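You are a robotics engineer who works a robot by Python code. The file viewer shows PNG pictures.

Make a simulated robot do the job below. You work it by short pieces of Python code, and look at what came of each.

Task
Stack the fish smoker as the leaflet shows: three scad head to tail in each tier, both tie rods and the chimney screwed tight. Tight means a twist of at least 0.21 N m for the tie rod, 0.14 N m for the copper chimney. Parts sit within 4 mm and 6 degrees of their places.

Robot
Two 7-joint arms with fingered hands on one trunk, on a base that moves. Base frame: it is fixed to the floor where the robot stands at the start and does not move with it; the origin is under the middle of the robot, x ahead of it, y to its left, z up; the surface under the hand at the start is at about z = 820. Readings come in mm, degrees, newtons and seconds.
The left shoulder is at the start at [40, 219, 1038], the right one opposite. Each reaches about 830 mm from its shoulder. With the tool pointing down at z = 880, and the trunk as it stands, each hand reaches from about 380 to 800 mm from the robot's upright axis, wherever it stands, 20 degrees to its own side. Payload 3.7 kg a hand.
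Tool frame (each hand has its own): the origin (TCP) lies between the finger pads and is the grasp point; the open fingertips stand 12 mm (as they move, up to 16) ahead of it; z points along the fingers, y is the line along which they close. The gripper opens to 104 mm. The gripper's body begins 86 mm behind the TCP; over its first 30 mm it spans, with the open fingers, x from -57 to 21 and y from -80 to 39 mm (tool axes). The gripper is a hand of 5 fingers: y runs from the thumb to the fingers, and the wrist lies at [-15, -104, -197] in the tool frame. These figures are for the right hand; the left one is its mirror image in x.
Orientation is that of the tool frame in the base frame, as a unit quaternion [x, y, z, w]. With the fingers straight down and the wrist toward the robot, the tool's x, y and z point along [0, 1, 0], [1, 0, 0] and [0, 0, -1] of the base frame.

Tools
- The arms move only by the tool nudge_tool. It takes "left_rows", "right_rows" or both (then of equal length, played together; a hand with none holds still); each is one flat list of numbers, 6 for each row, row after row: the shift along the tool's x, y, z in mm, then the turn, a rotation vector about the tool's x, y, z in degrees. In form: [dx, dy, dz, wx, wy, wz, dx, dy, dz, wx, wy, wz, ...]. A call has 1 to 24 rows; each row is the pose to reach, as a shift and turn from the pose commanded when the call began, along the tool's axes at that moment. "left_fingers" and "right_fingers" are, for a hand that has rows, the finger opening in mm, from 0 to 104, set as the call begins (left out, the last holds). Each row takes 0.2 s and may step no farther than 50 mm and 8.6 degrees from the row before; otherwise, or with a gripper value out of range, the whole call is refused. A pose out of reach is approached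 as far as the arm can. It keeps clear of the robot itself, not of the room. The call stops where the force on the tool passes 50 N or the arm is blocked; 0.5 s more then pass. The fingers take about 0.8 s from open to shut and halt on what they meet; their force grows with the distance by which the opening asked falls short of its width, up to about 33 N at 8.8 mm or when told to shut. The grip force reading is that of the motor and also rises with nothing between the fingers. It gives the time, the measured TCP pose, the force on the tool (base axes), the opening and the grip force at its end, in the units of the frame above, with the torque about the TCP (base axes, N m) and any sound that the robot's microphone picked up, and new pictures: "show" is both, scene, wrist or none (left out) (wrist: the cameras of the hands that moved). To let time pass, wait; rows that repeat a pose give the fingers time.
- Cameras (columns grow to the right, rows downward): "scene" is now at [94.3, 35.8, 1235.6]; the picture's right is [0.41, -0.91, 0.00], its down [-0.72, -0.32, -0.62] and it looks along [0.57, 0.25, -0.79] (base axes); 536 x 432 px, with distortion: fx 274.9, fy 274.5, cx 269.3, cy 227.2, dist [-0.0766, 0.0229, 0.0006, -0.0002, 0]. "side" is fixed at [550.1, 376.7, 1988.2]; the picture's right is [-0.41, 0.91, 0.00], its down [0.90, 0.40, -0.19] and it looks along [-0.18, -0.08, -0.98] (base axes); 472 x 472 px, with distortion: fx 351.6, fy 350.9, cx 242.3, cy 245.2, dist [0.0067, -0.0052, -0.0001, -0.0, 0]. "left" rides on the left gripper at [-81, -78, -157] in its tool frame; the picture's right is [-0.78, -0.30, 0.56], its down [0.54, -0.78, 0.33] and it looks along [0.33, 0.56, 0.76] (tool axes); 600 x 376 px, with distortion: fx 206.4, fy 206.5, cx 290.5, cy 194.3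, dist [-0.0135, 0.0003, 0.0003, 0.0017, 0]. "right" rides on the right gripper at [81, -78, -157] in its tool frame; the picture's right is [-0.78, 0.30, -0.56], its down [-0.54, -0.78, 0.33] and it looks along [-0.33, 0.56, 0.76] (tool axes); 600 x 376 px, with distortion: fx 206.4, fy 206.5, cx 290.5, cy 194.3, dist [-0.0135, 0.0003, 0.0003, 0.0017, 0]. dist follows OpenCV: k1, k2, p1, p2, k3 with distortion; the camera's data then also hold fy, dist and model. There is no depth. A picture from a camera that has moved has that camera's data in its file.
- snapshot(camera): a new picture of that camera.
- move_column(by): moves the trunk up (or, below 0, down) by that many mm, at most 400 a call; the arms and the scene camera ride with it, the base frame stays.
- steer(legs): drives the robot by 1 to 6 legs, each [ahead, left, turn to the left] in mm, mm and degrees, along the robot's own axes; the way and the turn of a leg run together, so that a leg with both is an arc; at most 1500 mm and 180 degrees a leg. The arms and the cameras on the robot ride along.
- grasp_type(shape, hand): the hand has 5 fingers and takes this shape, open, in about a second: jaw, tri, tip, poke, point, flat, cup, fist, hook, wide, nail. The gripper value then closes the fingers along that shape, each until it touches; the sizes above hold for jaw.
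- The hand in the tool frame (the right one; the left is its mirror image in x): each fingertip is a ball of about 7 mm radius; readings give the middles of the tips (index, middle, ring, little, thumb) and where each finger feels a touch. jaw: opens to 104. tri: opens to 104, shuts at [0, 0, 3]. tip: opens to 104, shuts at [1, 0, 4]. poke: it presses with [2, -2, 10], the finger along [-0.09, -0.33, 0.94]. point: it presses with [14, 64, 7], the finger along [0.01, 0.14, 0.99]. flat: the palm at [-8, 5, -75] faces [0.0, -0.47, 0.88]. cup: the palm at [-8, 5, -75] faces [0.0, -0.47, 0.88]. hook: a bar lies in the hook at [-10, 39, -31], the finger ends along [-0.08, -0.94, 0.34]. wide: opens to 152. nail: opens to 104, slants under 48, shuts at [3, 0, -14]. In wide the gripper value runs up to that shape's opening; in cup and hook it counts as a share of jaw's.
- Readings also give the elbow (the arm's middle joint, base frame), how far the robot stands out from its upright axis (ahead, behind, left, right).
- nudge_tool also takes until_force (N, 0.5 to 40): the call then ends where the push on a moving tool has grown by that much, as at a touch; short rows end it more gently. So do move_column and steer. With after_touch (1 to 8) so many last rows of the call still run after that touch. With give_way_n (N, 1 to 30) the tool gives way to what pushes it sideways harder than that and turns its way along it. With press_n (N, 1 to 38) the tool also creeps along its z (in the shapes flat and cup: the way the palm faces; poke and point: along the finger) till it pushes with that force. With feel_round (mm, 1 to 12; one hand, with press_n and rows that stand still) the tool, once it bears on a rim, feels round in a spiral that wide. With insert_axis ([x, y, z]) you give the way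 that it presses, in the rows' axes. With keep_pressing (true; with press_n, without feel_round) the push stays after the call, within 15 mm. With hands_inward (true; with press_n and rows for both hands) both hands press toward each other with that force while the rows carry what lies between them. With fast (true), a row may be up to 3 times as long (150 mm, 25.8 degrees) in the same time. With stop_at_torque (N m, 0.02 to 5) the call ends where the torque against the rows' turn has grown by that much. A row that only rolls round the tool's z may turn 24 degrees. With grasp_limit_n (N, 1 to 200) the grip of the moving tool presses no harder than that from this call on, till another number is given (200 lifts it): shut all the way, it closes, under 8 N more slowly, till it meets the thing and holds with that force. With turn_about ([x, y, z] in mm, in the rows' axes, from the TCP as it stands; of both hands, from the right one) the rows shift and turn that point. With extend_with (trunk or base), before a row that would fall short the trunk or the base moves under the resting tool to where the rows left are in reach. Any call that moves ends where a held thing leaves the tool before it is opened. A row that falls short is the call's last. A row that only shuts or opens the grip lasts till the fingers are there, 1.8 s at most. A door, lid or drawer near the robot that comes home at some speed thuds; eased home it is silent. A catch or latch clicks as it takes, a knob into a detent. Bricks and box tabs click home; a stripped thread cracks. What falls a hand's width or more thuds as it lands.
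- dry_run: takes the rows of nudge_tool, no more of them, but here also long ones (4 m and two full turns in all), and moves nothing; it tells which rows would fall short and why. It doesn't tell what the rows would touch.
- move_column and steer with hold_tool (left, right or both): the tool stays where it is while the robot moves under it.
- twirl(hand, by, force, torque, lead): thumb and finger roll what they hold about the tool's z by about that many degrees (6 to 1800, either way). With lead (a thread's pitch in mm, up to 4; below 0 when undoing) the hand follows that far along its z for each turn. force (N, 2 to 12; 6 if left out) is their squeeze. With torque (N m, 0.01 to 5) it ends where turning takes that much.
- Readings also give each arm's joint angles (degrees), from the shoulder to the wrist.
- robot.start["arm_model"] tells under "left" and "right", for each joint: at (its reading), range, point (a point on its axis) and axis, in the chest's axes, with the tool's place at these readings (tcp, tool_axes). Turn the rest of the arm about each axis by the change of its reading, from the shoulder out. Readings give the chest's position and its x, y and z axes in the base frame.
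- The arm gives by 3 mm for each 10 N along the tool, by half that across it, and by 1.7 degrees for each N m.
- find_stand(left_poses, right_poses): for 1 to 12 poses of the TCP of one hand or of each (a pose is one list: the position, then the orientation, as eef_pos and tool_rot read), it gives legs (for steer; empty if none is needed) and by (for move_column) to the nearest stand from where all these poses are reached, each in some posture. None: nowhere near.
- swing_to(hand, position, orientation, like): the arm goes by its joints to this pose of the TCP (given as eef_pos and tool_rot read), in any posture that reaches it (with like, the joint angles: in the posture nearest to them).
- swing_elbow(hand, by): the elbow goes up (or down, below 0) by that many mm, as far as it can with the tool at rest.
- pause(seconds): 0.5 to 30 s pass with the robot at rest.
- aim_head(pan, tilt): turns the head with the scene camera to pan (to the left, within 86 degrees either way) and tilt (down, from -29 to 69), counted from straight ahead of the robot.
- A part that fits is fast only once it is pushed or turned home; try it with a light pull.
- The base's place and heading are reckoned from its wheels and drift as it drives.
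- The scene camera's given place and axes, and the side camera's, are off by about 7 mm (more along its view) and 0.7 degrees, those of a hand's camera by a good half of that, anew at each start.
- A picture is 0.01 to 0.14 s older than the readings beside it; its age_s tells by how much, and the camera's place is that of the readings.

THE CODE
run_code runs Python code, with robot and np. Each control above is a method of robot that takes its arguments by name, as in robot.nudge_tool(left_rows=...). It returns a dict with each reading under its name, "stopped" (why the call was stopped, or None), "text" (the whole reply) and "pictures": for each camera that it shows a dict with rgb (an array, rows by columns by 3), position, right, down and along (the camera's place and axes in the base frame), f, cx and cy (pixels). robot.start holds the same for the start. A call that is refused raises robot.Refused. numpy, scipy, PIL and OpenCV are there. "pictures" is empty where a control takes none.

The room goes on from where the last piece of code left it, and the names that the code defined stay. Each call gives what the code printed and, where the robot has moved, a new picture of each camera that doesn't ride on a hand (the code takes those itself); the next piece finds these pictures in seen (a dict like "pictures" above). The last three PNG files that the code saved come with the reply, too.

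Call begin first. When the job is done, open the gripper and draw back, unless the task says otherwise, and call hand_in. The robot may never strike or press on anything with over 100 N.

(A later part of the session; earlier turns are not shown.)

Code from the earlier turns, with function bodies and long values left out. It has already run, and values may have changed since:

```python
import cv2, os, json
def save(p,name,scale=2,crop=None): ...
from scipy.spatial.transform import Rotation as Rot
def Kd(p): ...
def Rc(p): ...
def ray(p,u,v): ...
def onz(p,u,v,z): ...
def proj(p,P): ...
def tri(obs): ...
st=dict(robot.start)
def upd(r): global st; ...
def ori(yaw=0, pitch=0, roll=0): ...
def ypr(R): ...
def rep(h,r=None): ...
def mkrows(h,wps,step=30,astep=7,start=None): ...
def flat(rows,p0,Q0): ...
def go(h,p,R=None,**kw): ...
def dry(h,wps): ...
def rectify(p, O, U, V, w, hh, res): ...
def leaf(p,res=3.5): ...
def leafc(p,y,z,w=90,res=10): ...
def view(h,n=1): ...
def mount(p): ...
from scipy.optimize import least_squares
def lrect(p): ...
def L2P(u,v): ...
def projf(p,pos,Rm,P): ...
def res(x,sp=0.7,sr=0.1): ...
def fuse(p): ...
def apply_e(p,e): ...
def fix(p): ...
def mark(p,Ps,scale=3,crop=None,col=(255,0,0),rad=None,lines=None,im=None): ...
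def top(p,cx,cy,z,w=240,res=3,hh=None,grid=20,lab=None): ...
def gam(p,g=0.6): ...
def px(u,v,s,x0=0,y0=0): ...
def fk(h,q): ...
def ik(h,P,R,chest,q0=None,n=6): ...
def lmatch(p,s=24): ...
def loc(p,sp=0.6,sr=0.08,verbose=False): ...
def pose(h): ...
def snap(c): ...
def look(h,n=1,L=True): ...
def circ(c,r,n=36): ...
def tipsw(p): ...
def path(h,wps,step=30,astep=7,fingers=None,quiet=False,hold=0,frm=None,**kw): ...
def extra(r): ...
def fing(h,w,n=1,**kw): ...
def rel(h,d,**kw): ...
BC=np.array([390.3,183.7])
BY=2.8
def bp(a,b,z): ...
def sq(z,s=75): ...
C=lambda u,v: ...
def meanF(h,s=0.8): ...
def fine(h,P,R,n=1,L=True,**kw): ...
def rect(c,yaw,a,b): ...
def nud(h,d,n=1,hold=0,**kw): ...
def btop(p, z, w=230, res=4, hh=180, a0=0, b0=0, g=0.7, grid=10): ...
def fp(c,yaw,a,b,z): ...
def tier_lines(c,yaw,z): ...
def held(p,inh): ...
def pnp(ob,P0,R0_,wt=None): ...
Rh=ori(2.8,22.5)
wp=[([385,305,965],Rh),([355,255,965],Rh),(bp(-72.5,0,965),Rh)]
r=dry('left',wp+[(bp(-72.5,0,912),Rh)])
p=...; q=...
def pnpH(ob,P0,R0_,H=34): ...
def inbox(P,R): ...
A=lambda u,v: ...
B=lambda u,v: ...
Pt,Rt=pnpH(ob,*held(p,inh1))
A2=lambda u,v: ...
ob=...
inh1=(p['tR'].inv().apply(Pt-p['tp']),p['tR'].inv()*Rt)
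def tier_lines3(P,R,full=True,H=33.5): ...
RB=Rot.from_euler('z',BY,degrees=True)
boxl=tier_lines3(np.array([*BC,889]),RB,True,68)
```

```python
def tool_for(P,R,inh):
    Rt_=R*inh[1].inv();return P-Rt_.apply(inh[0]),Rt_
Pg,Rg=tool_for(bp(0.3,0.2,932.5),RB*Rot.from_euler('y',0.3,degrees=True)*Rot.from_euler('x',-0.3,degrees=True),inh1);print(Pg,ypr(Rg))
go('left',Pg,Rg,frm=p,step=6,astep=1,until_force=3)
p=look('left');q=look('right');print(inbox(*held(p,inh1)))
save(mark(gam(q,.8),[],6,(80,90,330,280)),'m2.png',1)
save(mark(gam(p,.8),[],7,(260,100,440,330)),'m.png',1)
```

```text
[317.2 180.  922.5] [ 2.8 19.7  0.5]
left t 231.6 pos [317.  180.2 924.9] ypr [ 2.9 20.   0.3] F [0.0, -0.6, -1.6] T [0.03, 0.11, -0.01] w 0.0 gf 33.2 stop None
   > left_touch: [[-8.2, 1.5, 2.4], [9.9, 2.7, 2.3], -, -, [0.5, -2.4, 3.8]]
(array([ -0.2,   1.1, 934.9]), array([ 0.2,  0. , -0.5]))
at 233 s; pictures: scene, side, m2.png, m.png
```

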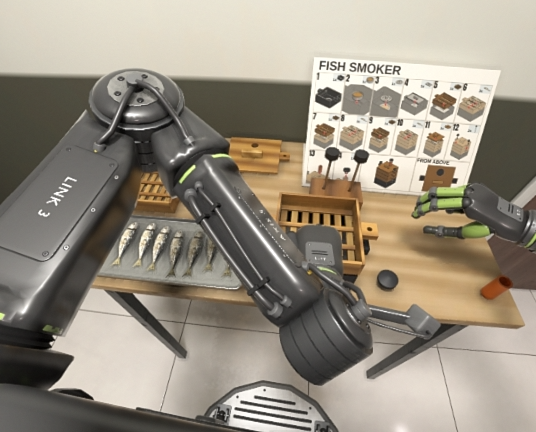

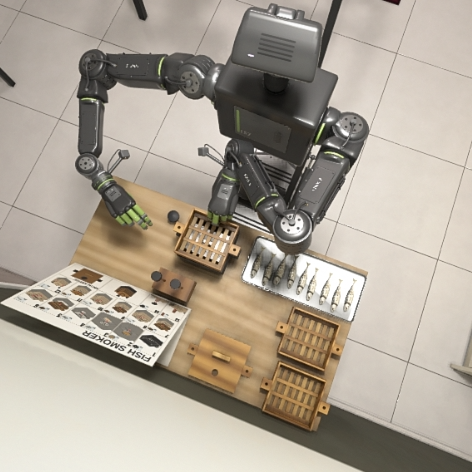

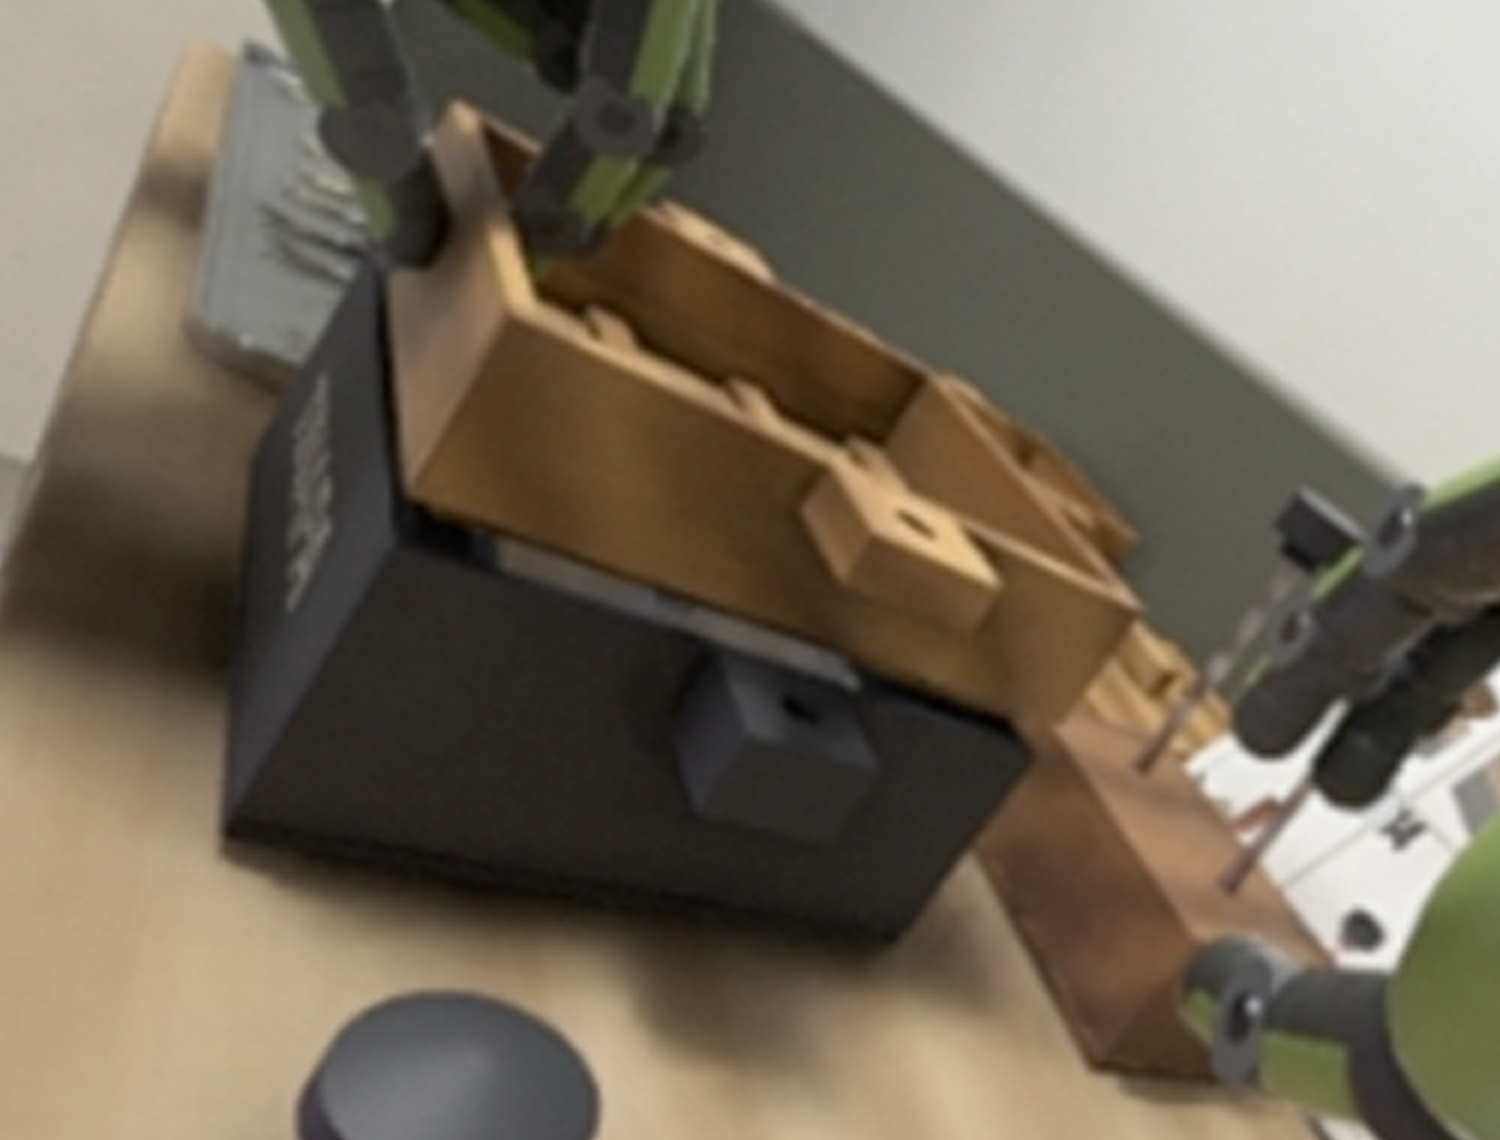

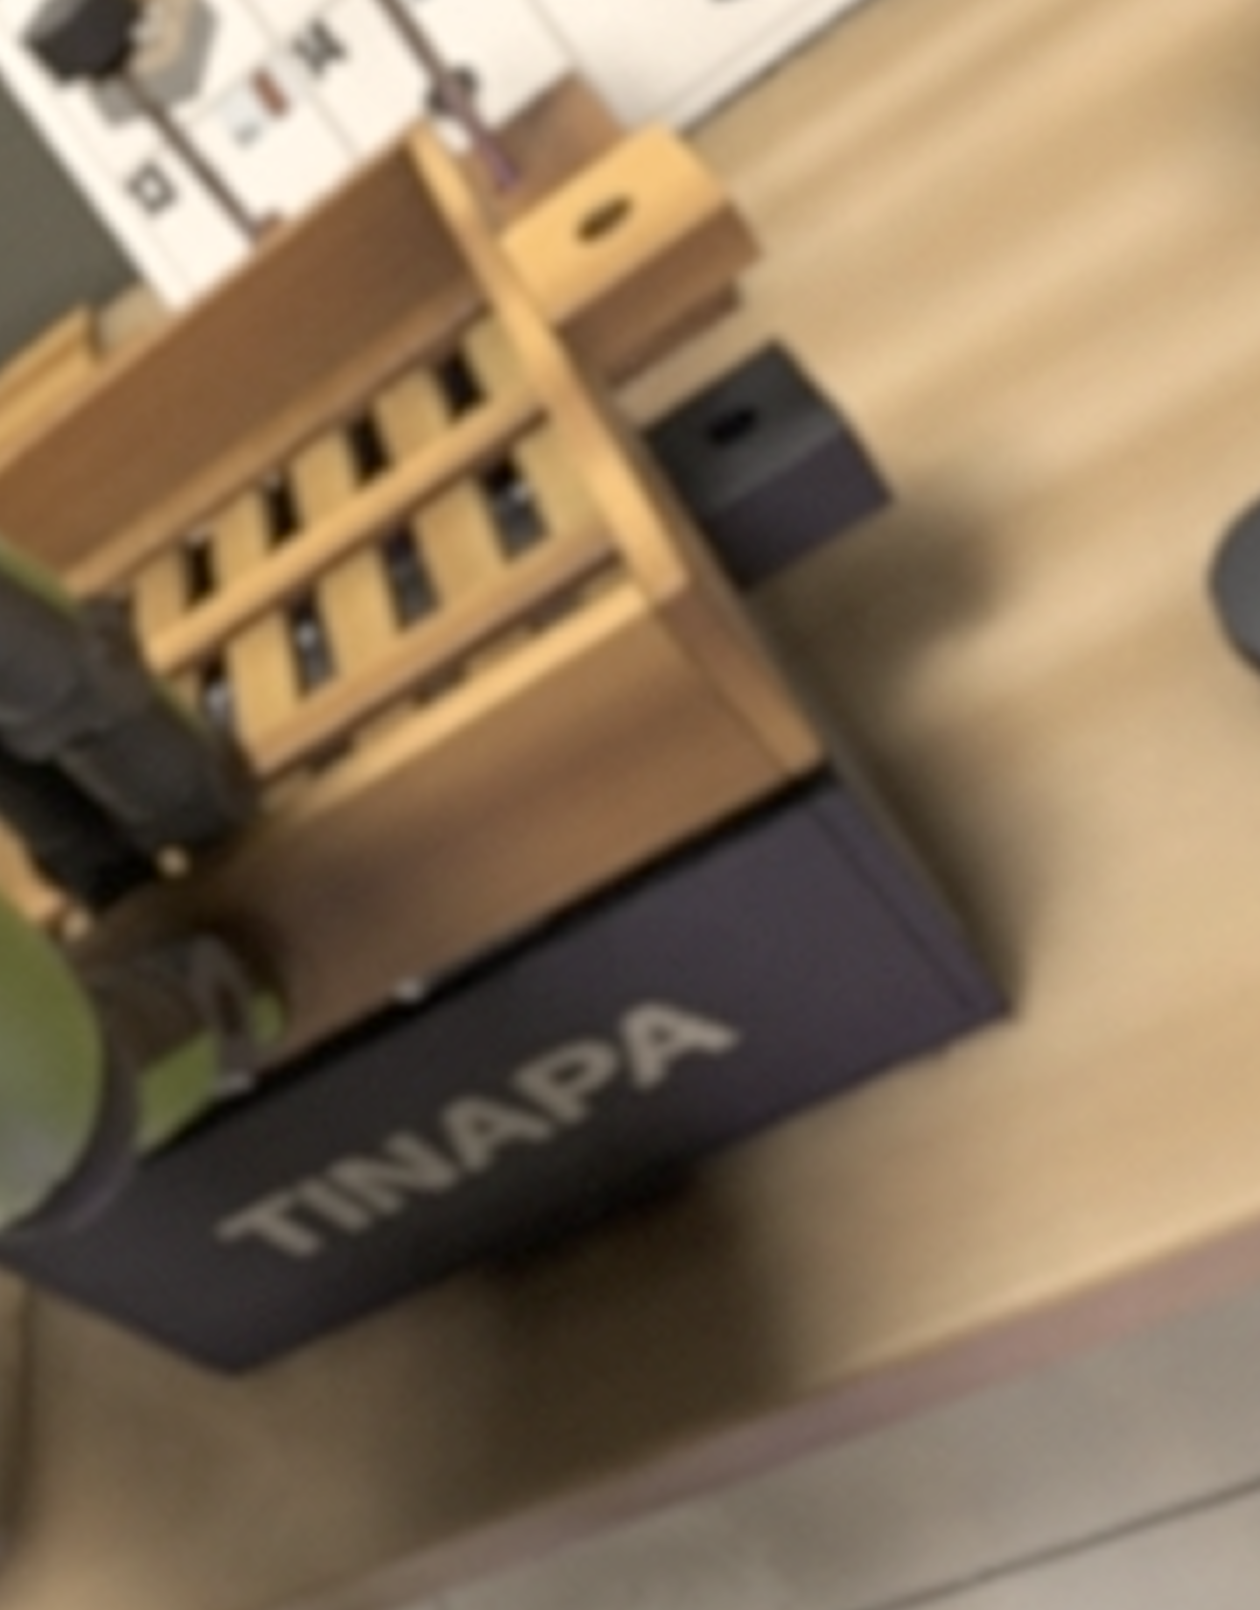

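```python
def wall(p,which,z0,z1,res=5,w=190,g=0.65,off=None):
    c,s=np.cos(np.radians(BY)),np.sin(np.radians(BY))
    if which=='front': O=bp(-74.5 if off is None else off,w/2,z1);U=[s,-c,0];lab=lambda i:w/2-i
    elif which=='right': O=bp(-w/2,-77 if off is None else off,z1);U=[c,s,0];lab=lambda i:-w/2+i
    else: O=bp(w/2,77 if off is None else off,z1);U=[-c,-s,0];lab=lambda i:w/2-i
    im=rectify(gam(p,g),O,U,[0,0,-1],w,z1-z0,res).copy()
    for z in range(int(np.ceil(z0/10))*10,int(z1),10):
        v=int((z1-z)*res);cv2.putText(im,str(z),(1,v+4),0,0.35,(255,255,0),1)
        for i in np.arange(w):
            if lab(i)%10==5: cv2.drawMarker(im,(int(i*res),v),(0,255,255),cv2.MARKER_CROSS,3,1)
    for i in np.arange(w):
        if lab(i)%10==5: cv2.putText(im,str(int(lab(i))),(int(i*res)-10,10),0,0.35,(255,255,0),1)
    return im
save(np.vstack([wall(q,'right',860,945,7),wall(p,'front',860,945,7)]),'m.png',1)
```

```text
at 233 s; pictures: m.png
```

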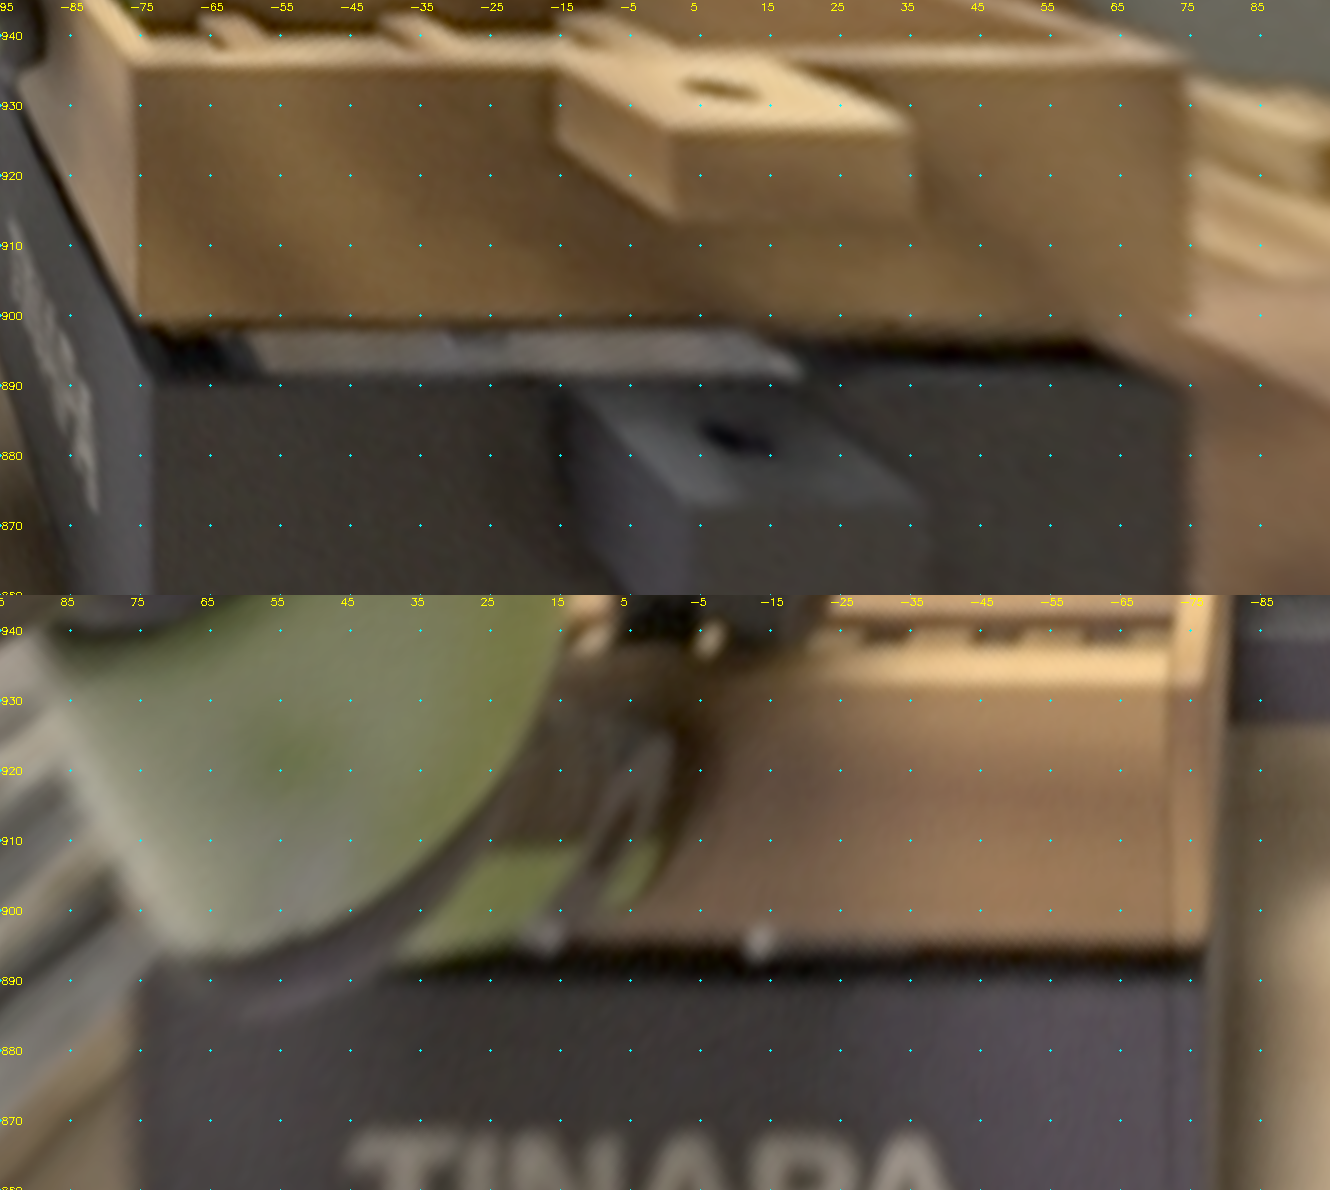

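```python
nud('left',[2.0,0.1,0],1,1)
nud('left',[0,0,-16],12,until_force=3);rep('left')
p=look('left');q=look('right');print(p['tp'],inbox(*held(p,inh1)))
save(np.vstack([wall(q,'right',860,945,7),wall(p,'front',860,945,7)]),'m.png',1)
```

```text
> stopped in row 8 (left hand): the force on the tool changed by as much as was asked; the commanded pose now lies on the row's line, as far along as the tool got
left t 235.3 pos [318.3 180.3 916. ] ypr [ 2.9 20.   0.3] F [0.2, 0.6, -1.3] T [0.02, 0.1, 0.02] w 0.0 gf 33.7 stop stopped in row 8 (left hand): the force on the tool changed by as much as was asked; the commanded pose now lies on the row's line, as far along as the tool got
[318.8 180.4 917.2] (array([  1.9,   0.9, 927.6]), array([ 0.2,  0. , -0.5]))
at 236 s; pictures: scene, side, m.png
```

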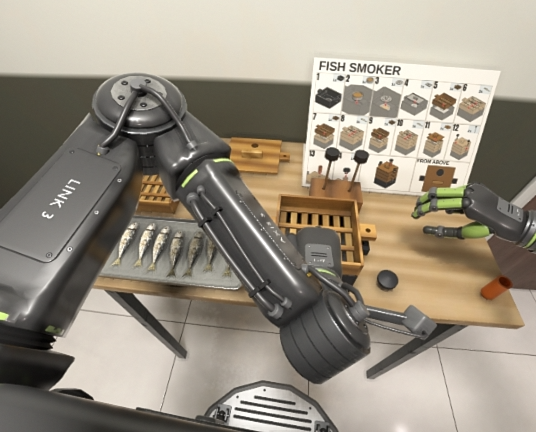

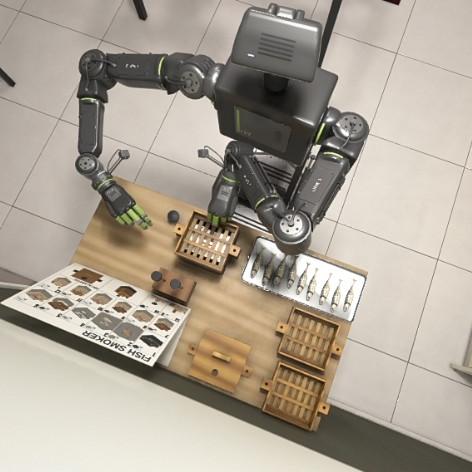

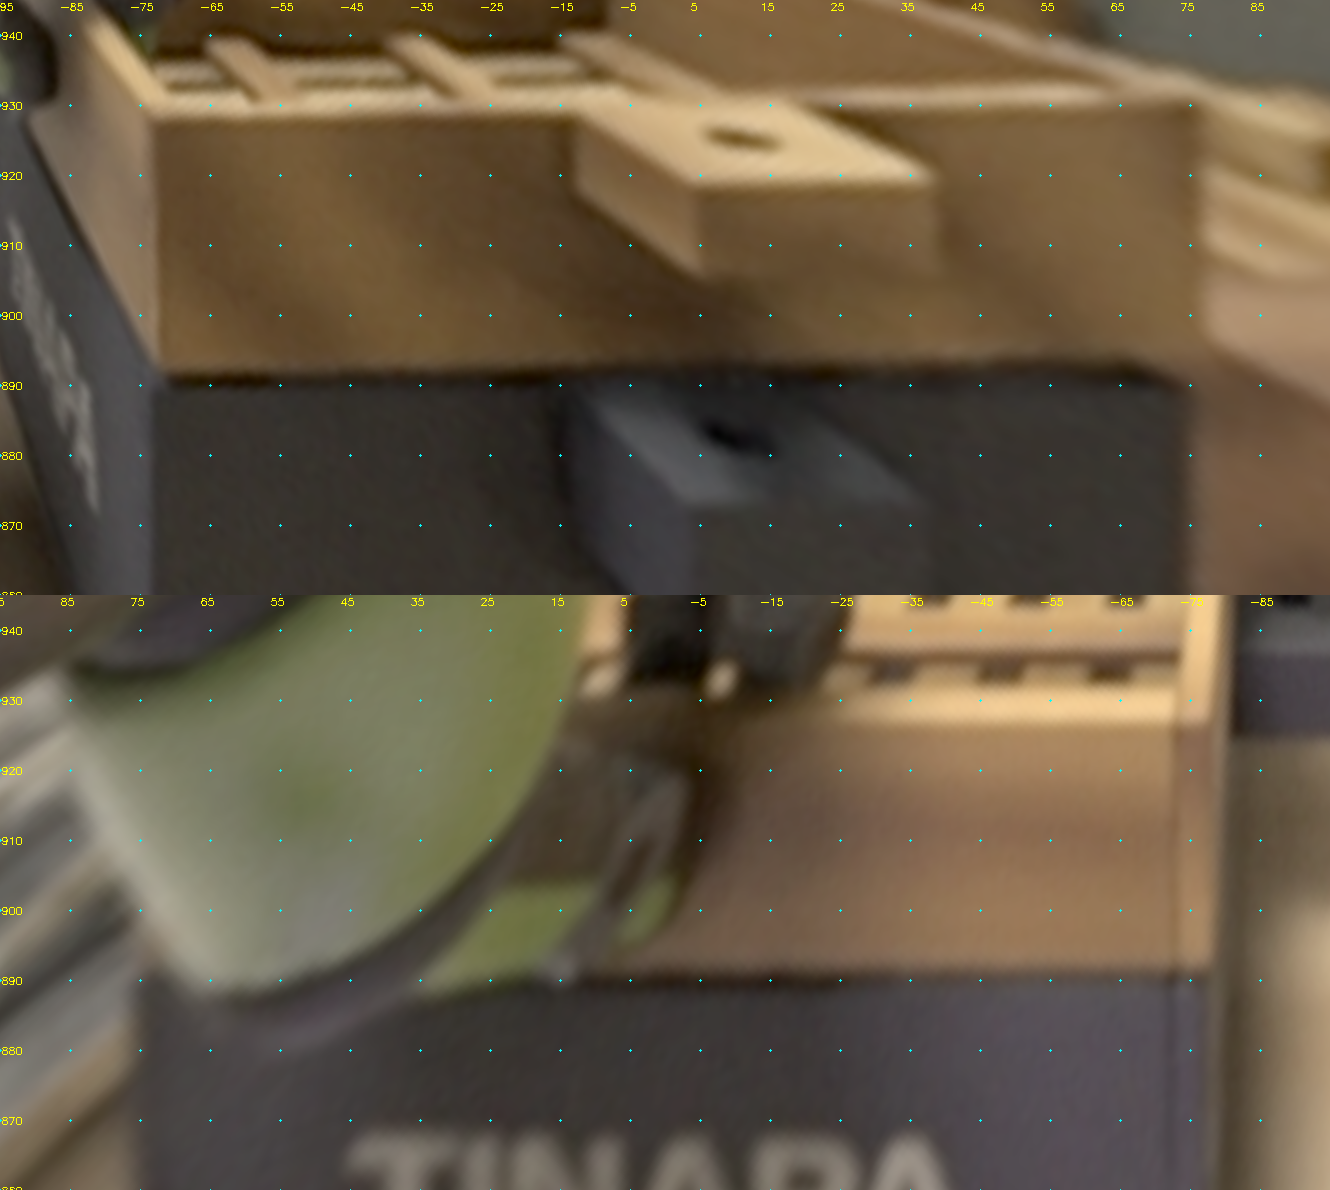

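```python
def turn(h,d,rv,n=1,hold=0,**kw):
    # shift d and turn rv (degrees), both in base axes, from the commanded pose
    Rq=pose(h)[1];rows=[]
    for i in list(range(1,n+1))+[n]*hold: rows+=list(Rq.inv().apply(np.array(d,float)*i/n))+list(Rq.inv().apply(np.array(rv,float)*i/n))
    r=upd(robot.nudge_tool(**{h+'_rows':[float(x) for x in rows]},**kw))
    for l in r['text'].split('\n'):
        if 'heard' in l or 'stopped' in l or 'short' in l: print('   >',l[:160])
    return r
turn('left',[-1.0,0,-0.5],RB.apply([0,4,0]),5,2);rep('left');print(meanF('left'))
p=look('left');q=look('right');print(p['tp'])
save(np.vstack([wall(q,'right',860,945,7),wall(p,'front',860,945,7)]),'m.png',1)
```

```text
left t 237.8 pos [318.6 181.2 916.9] ypr [ 2.7 15.9  0.4] F [0.2, 0.1, -1.0] T [0.04, 0.05, 0.02] w 0.0 gf 33.1 stop None
[ 0.6  0.  -1.3]
[317.9 180.7 917.1]
at 240 s; pictures: scene, side, m.png
```

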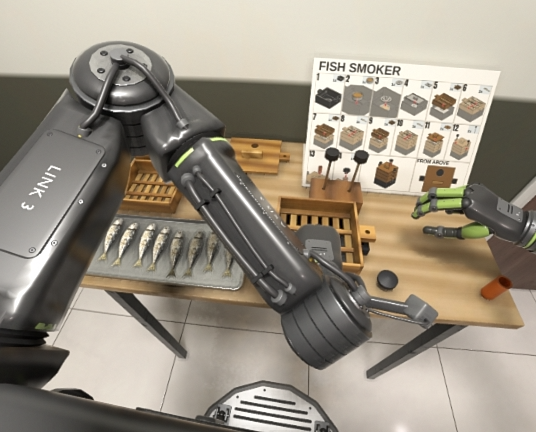

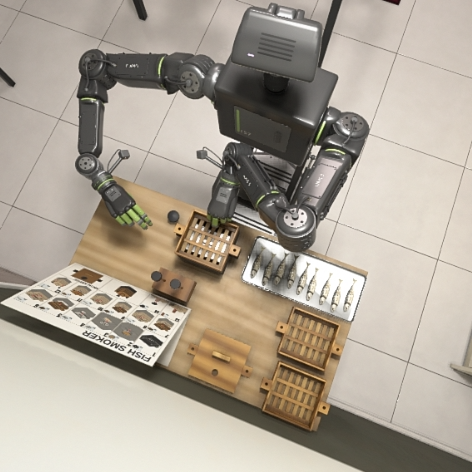

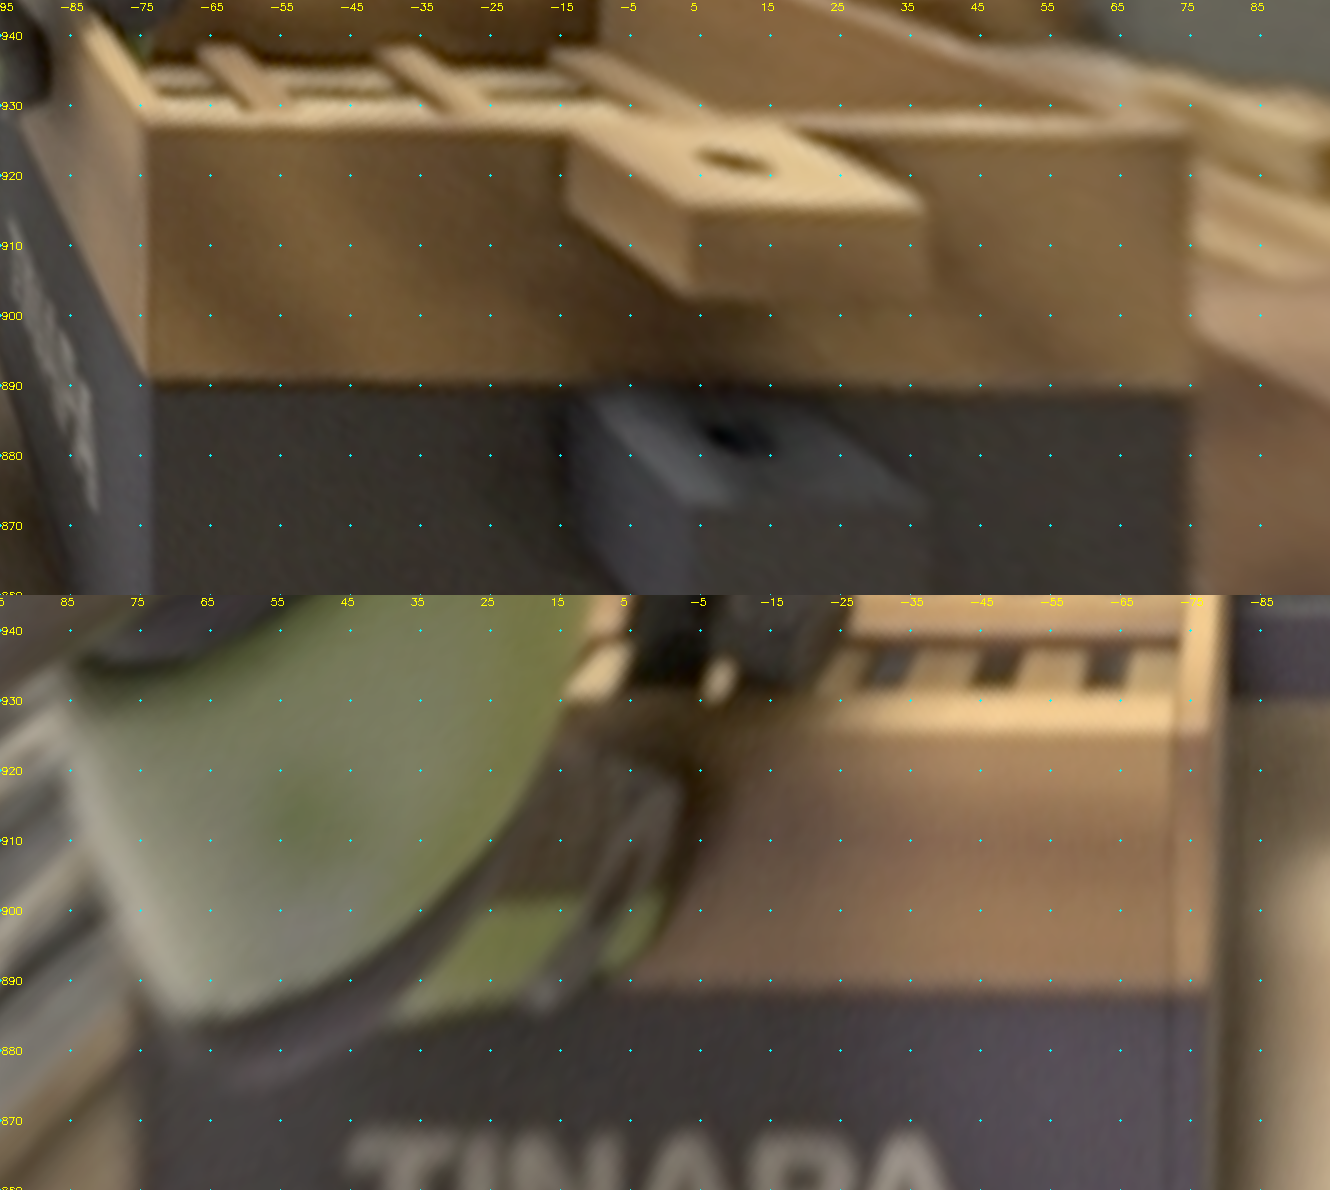

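```python
turn('left',[0.3,0,-1.2],RB.apply([0,3,0]),3,2);rep('left')
fing('left',20,3)
nud('left',[0,0,45],5,1)
p=look('left');q=look('right');print(p['tp'])
save(np.vstack([wall(q,'right',860,945,7),wall(p,'front',860,945,7)]),'m.png',1)
path('left',[([350,250,1000],ori(0,10)),([400,330,1000],ori(-20,5))],hold=1)
p=look('left');save(btop(p,925.5),'m2.png',1)
```

```text
left t 240.7 pos [317.7 180.3 916.5] ypr [ 2.7 12.8  0.5] F [0.6, 0.0, -0.2] T [0.0, 0.06, 0.0] w 0.0 gf 33.0 stop None
left t 242.2 pos [317.4 180.1 916.5] ypr [ 2.7 13.   0.5] F [-1.0, -0.5, -0.2] T [-0.01, 0.02, 0.03] w 21.4 gf 0.0 stop None
   > left_mean force: [0.36, 0.15, -0.07]
   > right_mean force: [0.16, -0.05, 0.2]
[317.6 180.2 961. ]
left t 246.7 pos [402.2 330.7 998.7] ypr [-20.1   4.7  -0.1] F [0.0, -0.4, 0.5] T [0.0, -0.05, -0.02] w 21.4 gf 0.0 stop None
at 247 s; pictures: scene, side, m.png, m2.png
```

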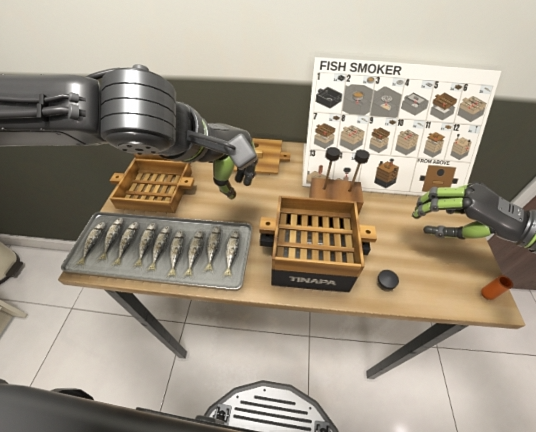

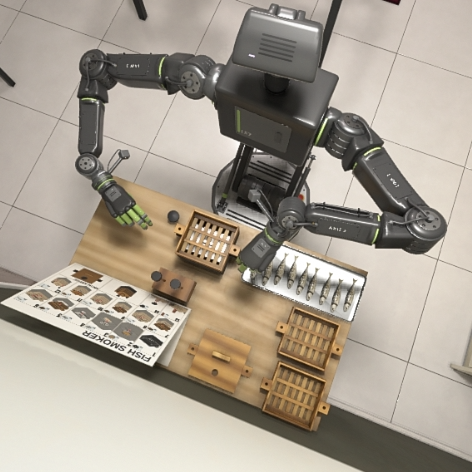

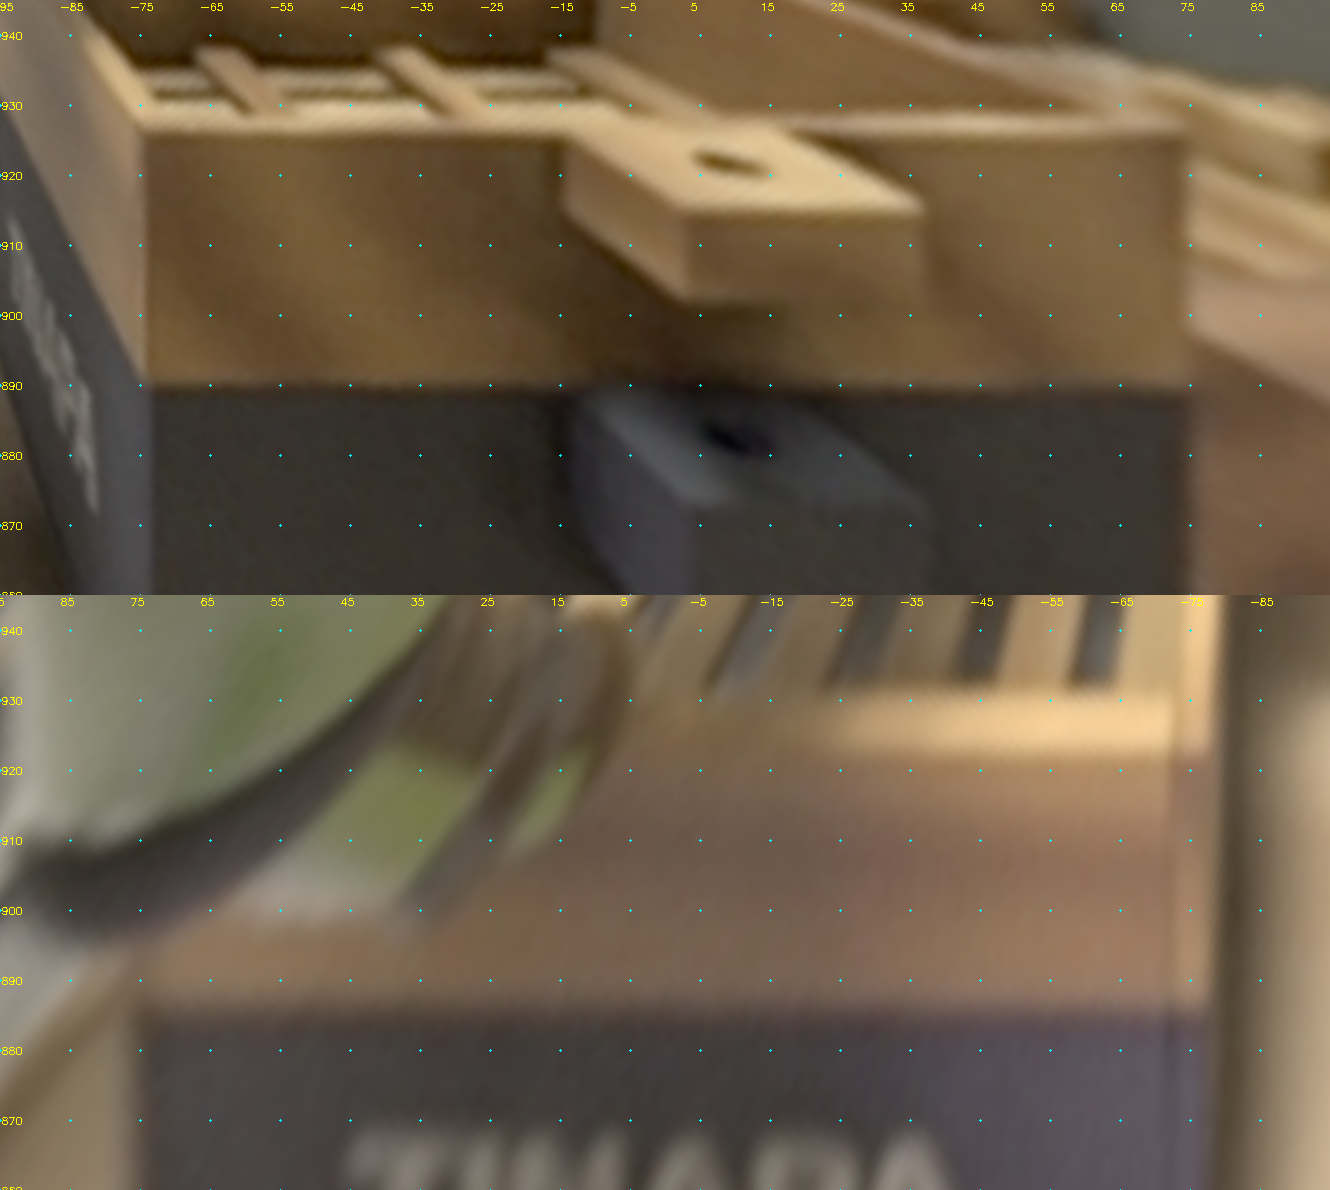

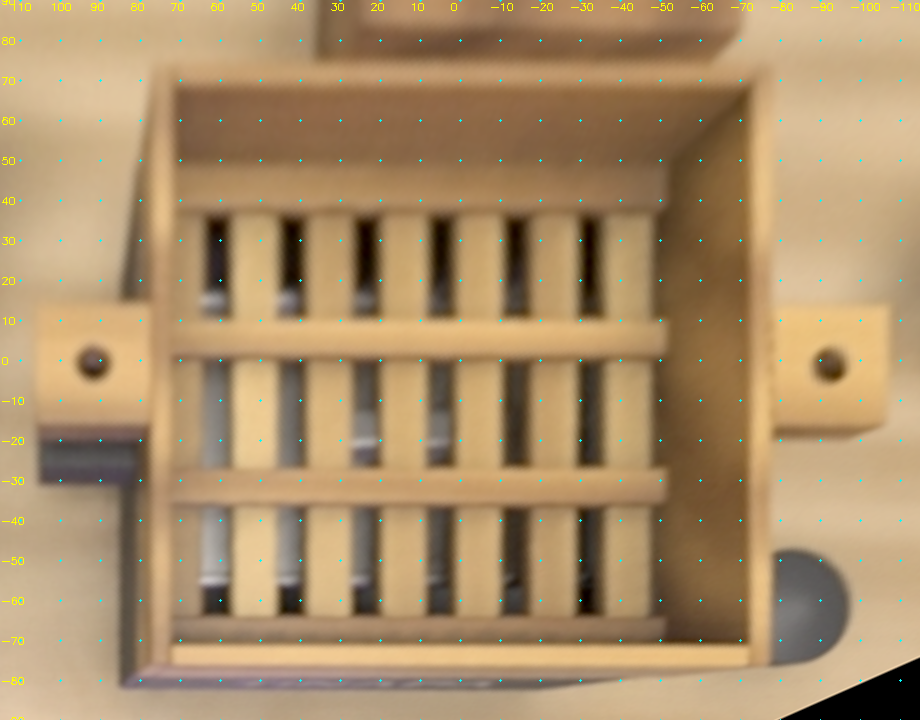

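```python
go('right',[420,-20,1010],ori(60,20),quiet=True)
FV=[]
for P,R in [([430,480,980],ori(-50,0)),([440,600,960],ori(-80,0)),([420,660,930],ori(-90,0))]:
    go('left',P,R,hold=1);FV.append(look('left'));print(st['left_joint angles'])
save(np.vstack([top(v,370,520,832,420,4,hh=170) for v in FV[:2]]),'m.png',1)
save(np.vstack([top(v,370,600,832,260,6,hh=170) for v in FV[2:]]),'m2.png',1)
save(mark(FV[2],[],3),'m3.png',1)
```

```text
left t 251.0 pos [428.5 479.1 979.3] ypr [-50.1   0.4   0.1] F [-0.2, 0.5, 0.1] T [-0.01, 0.02, 0.04] w 21.4 gf 0.0 stop None
[106.9, 70.9, -99.1, 108.6, 106.2, -58.4, -14.7]
left t 252.9 pos [441.  599.7 961.6] ypr [-79.9   0.2  -0.2] F [-0.2, -0.3, 0.8] T [0.0, 0.02, 0.01] w 21.3 gf 0.2 stop None
[101.6, 68.2, -98.2, 76.4, 128.9, -82.1, -73.3]
left t 254.4 pos [419.8 660.1 929.7] ypr [-89.8   0.2  -0.1] F [-0.1, -0.2, -0.4] T [0.04, 0.0, 0.02] w 21.3 gf 0.1 stop None
[96.3, 68.8, -97.1, 65.3, 129.6, -92.0, -92.8]
at 255 s; pictures: scene, side, m.png, m2.png, m3.png
```

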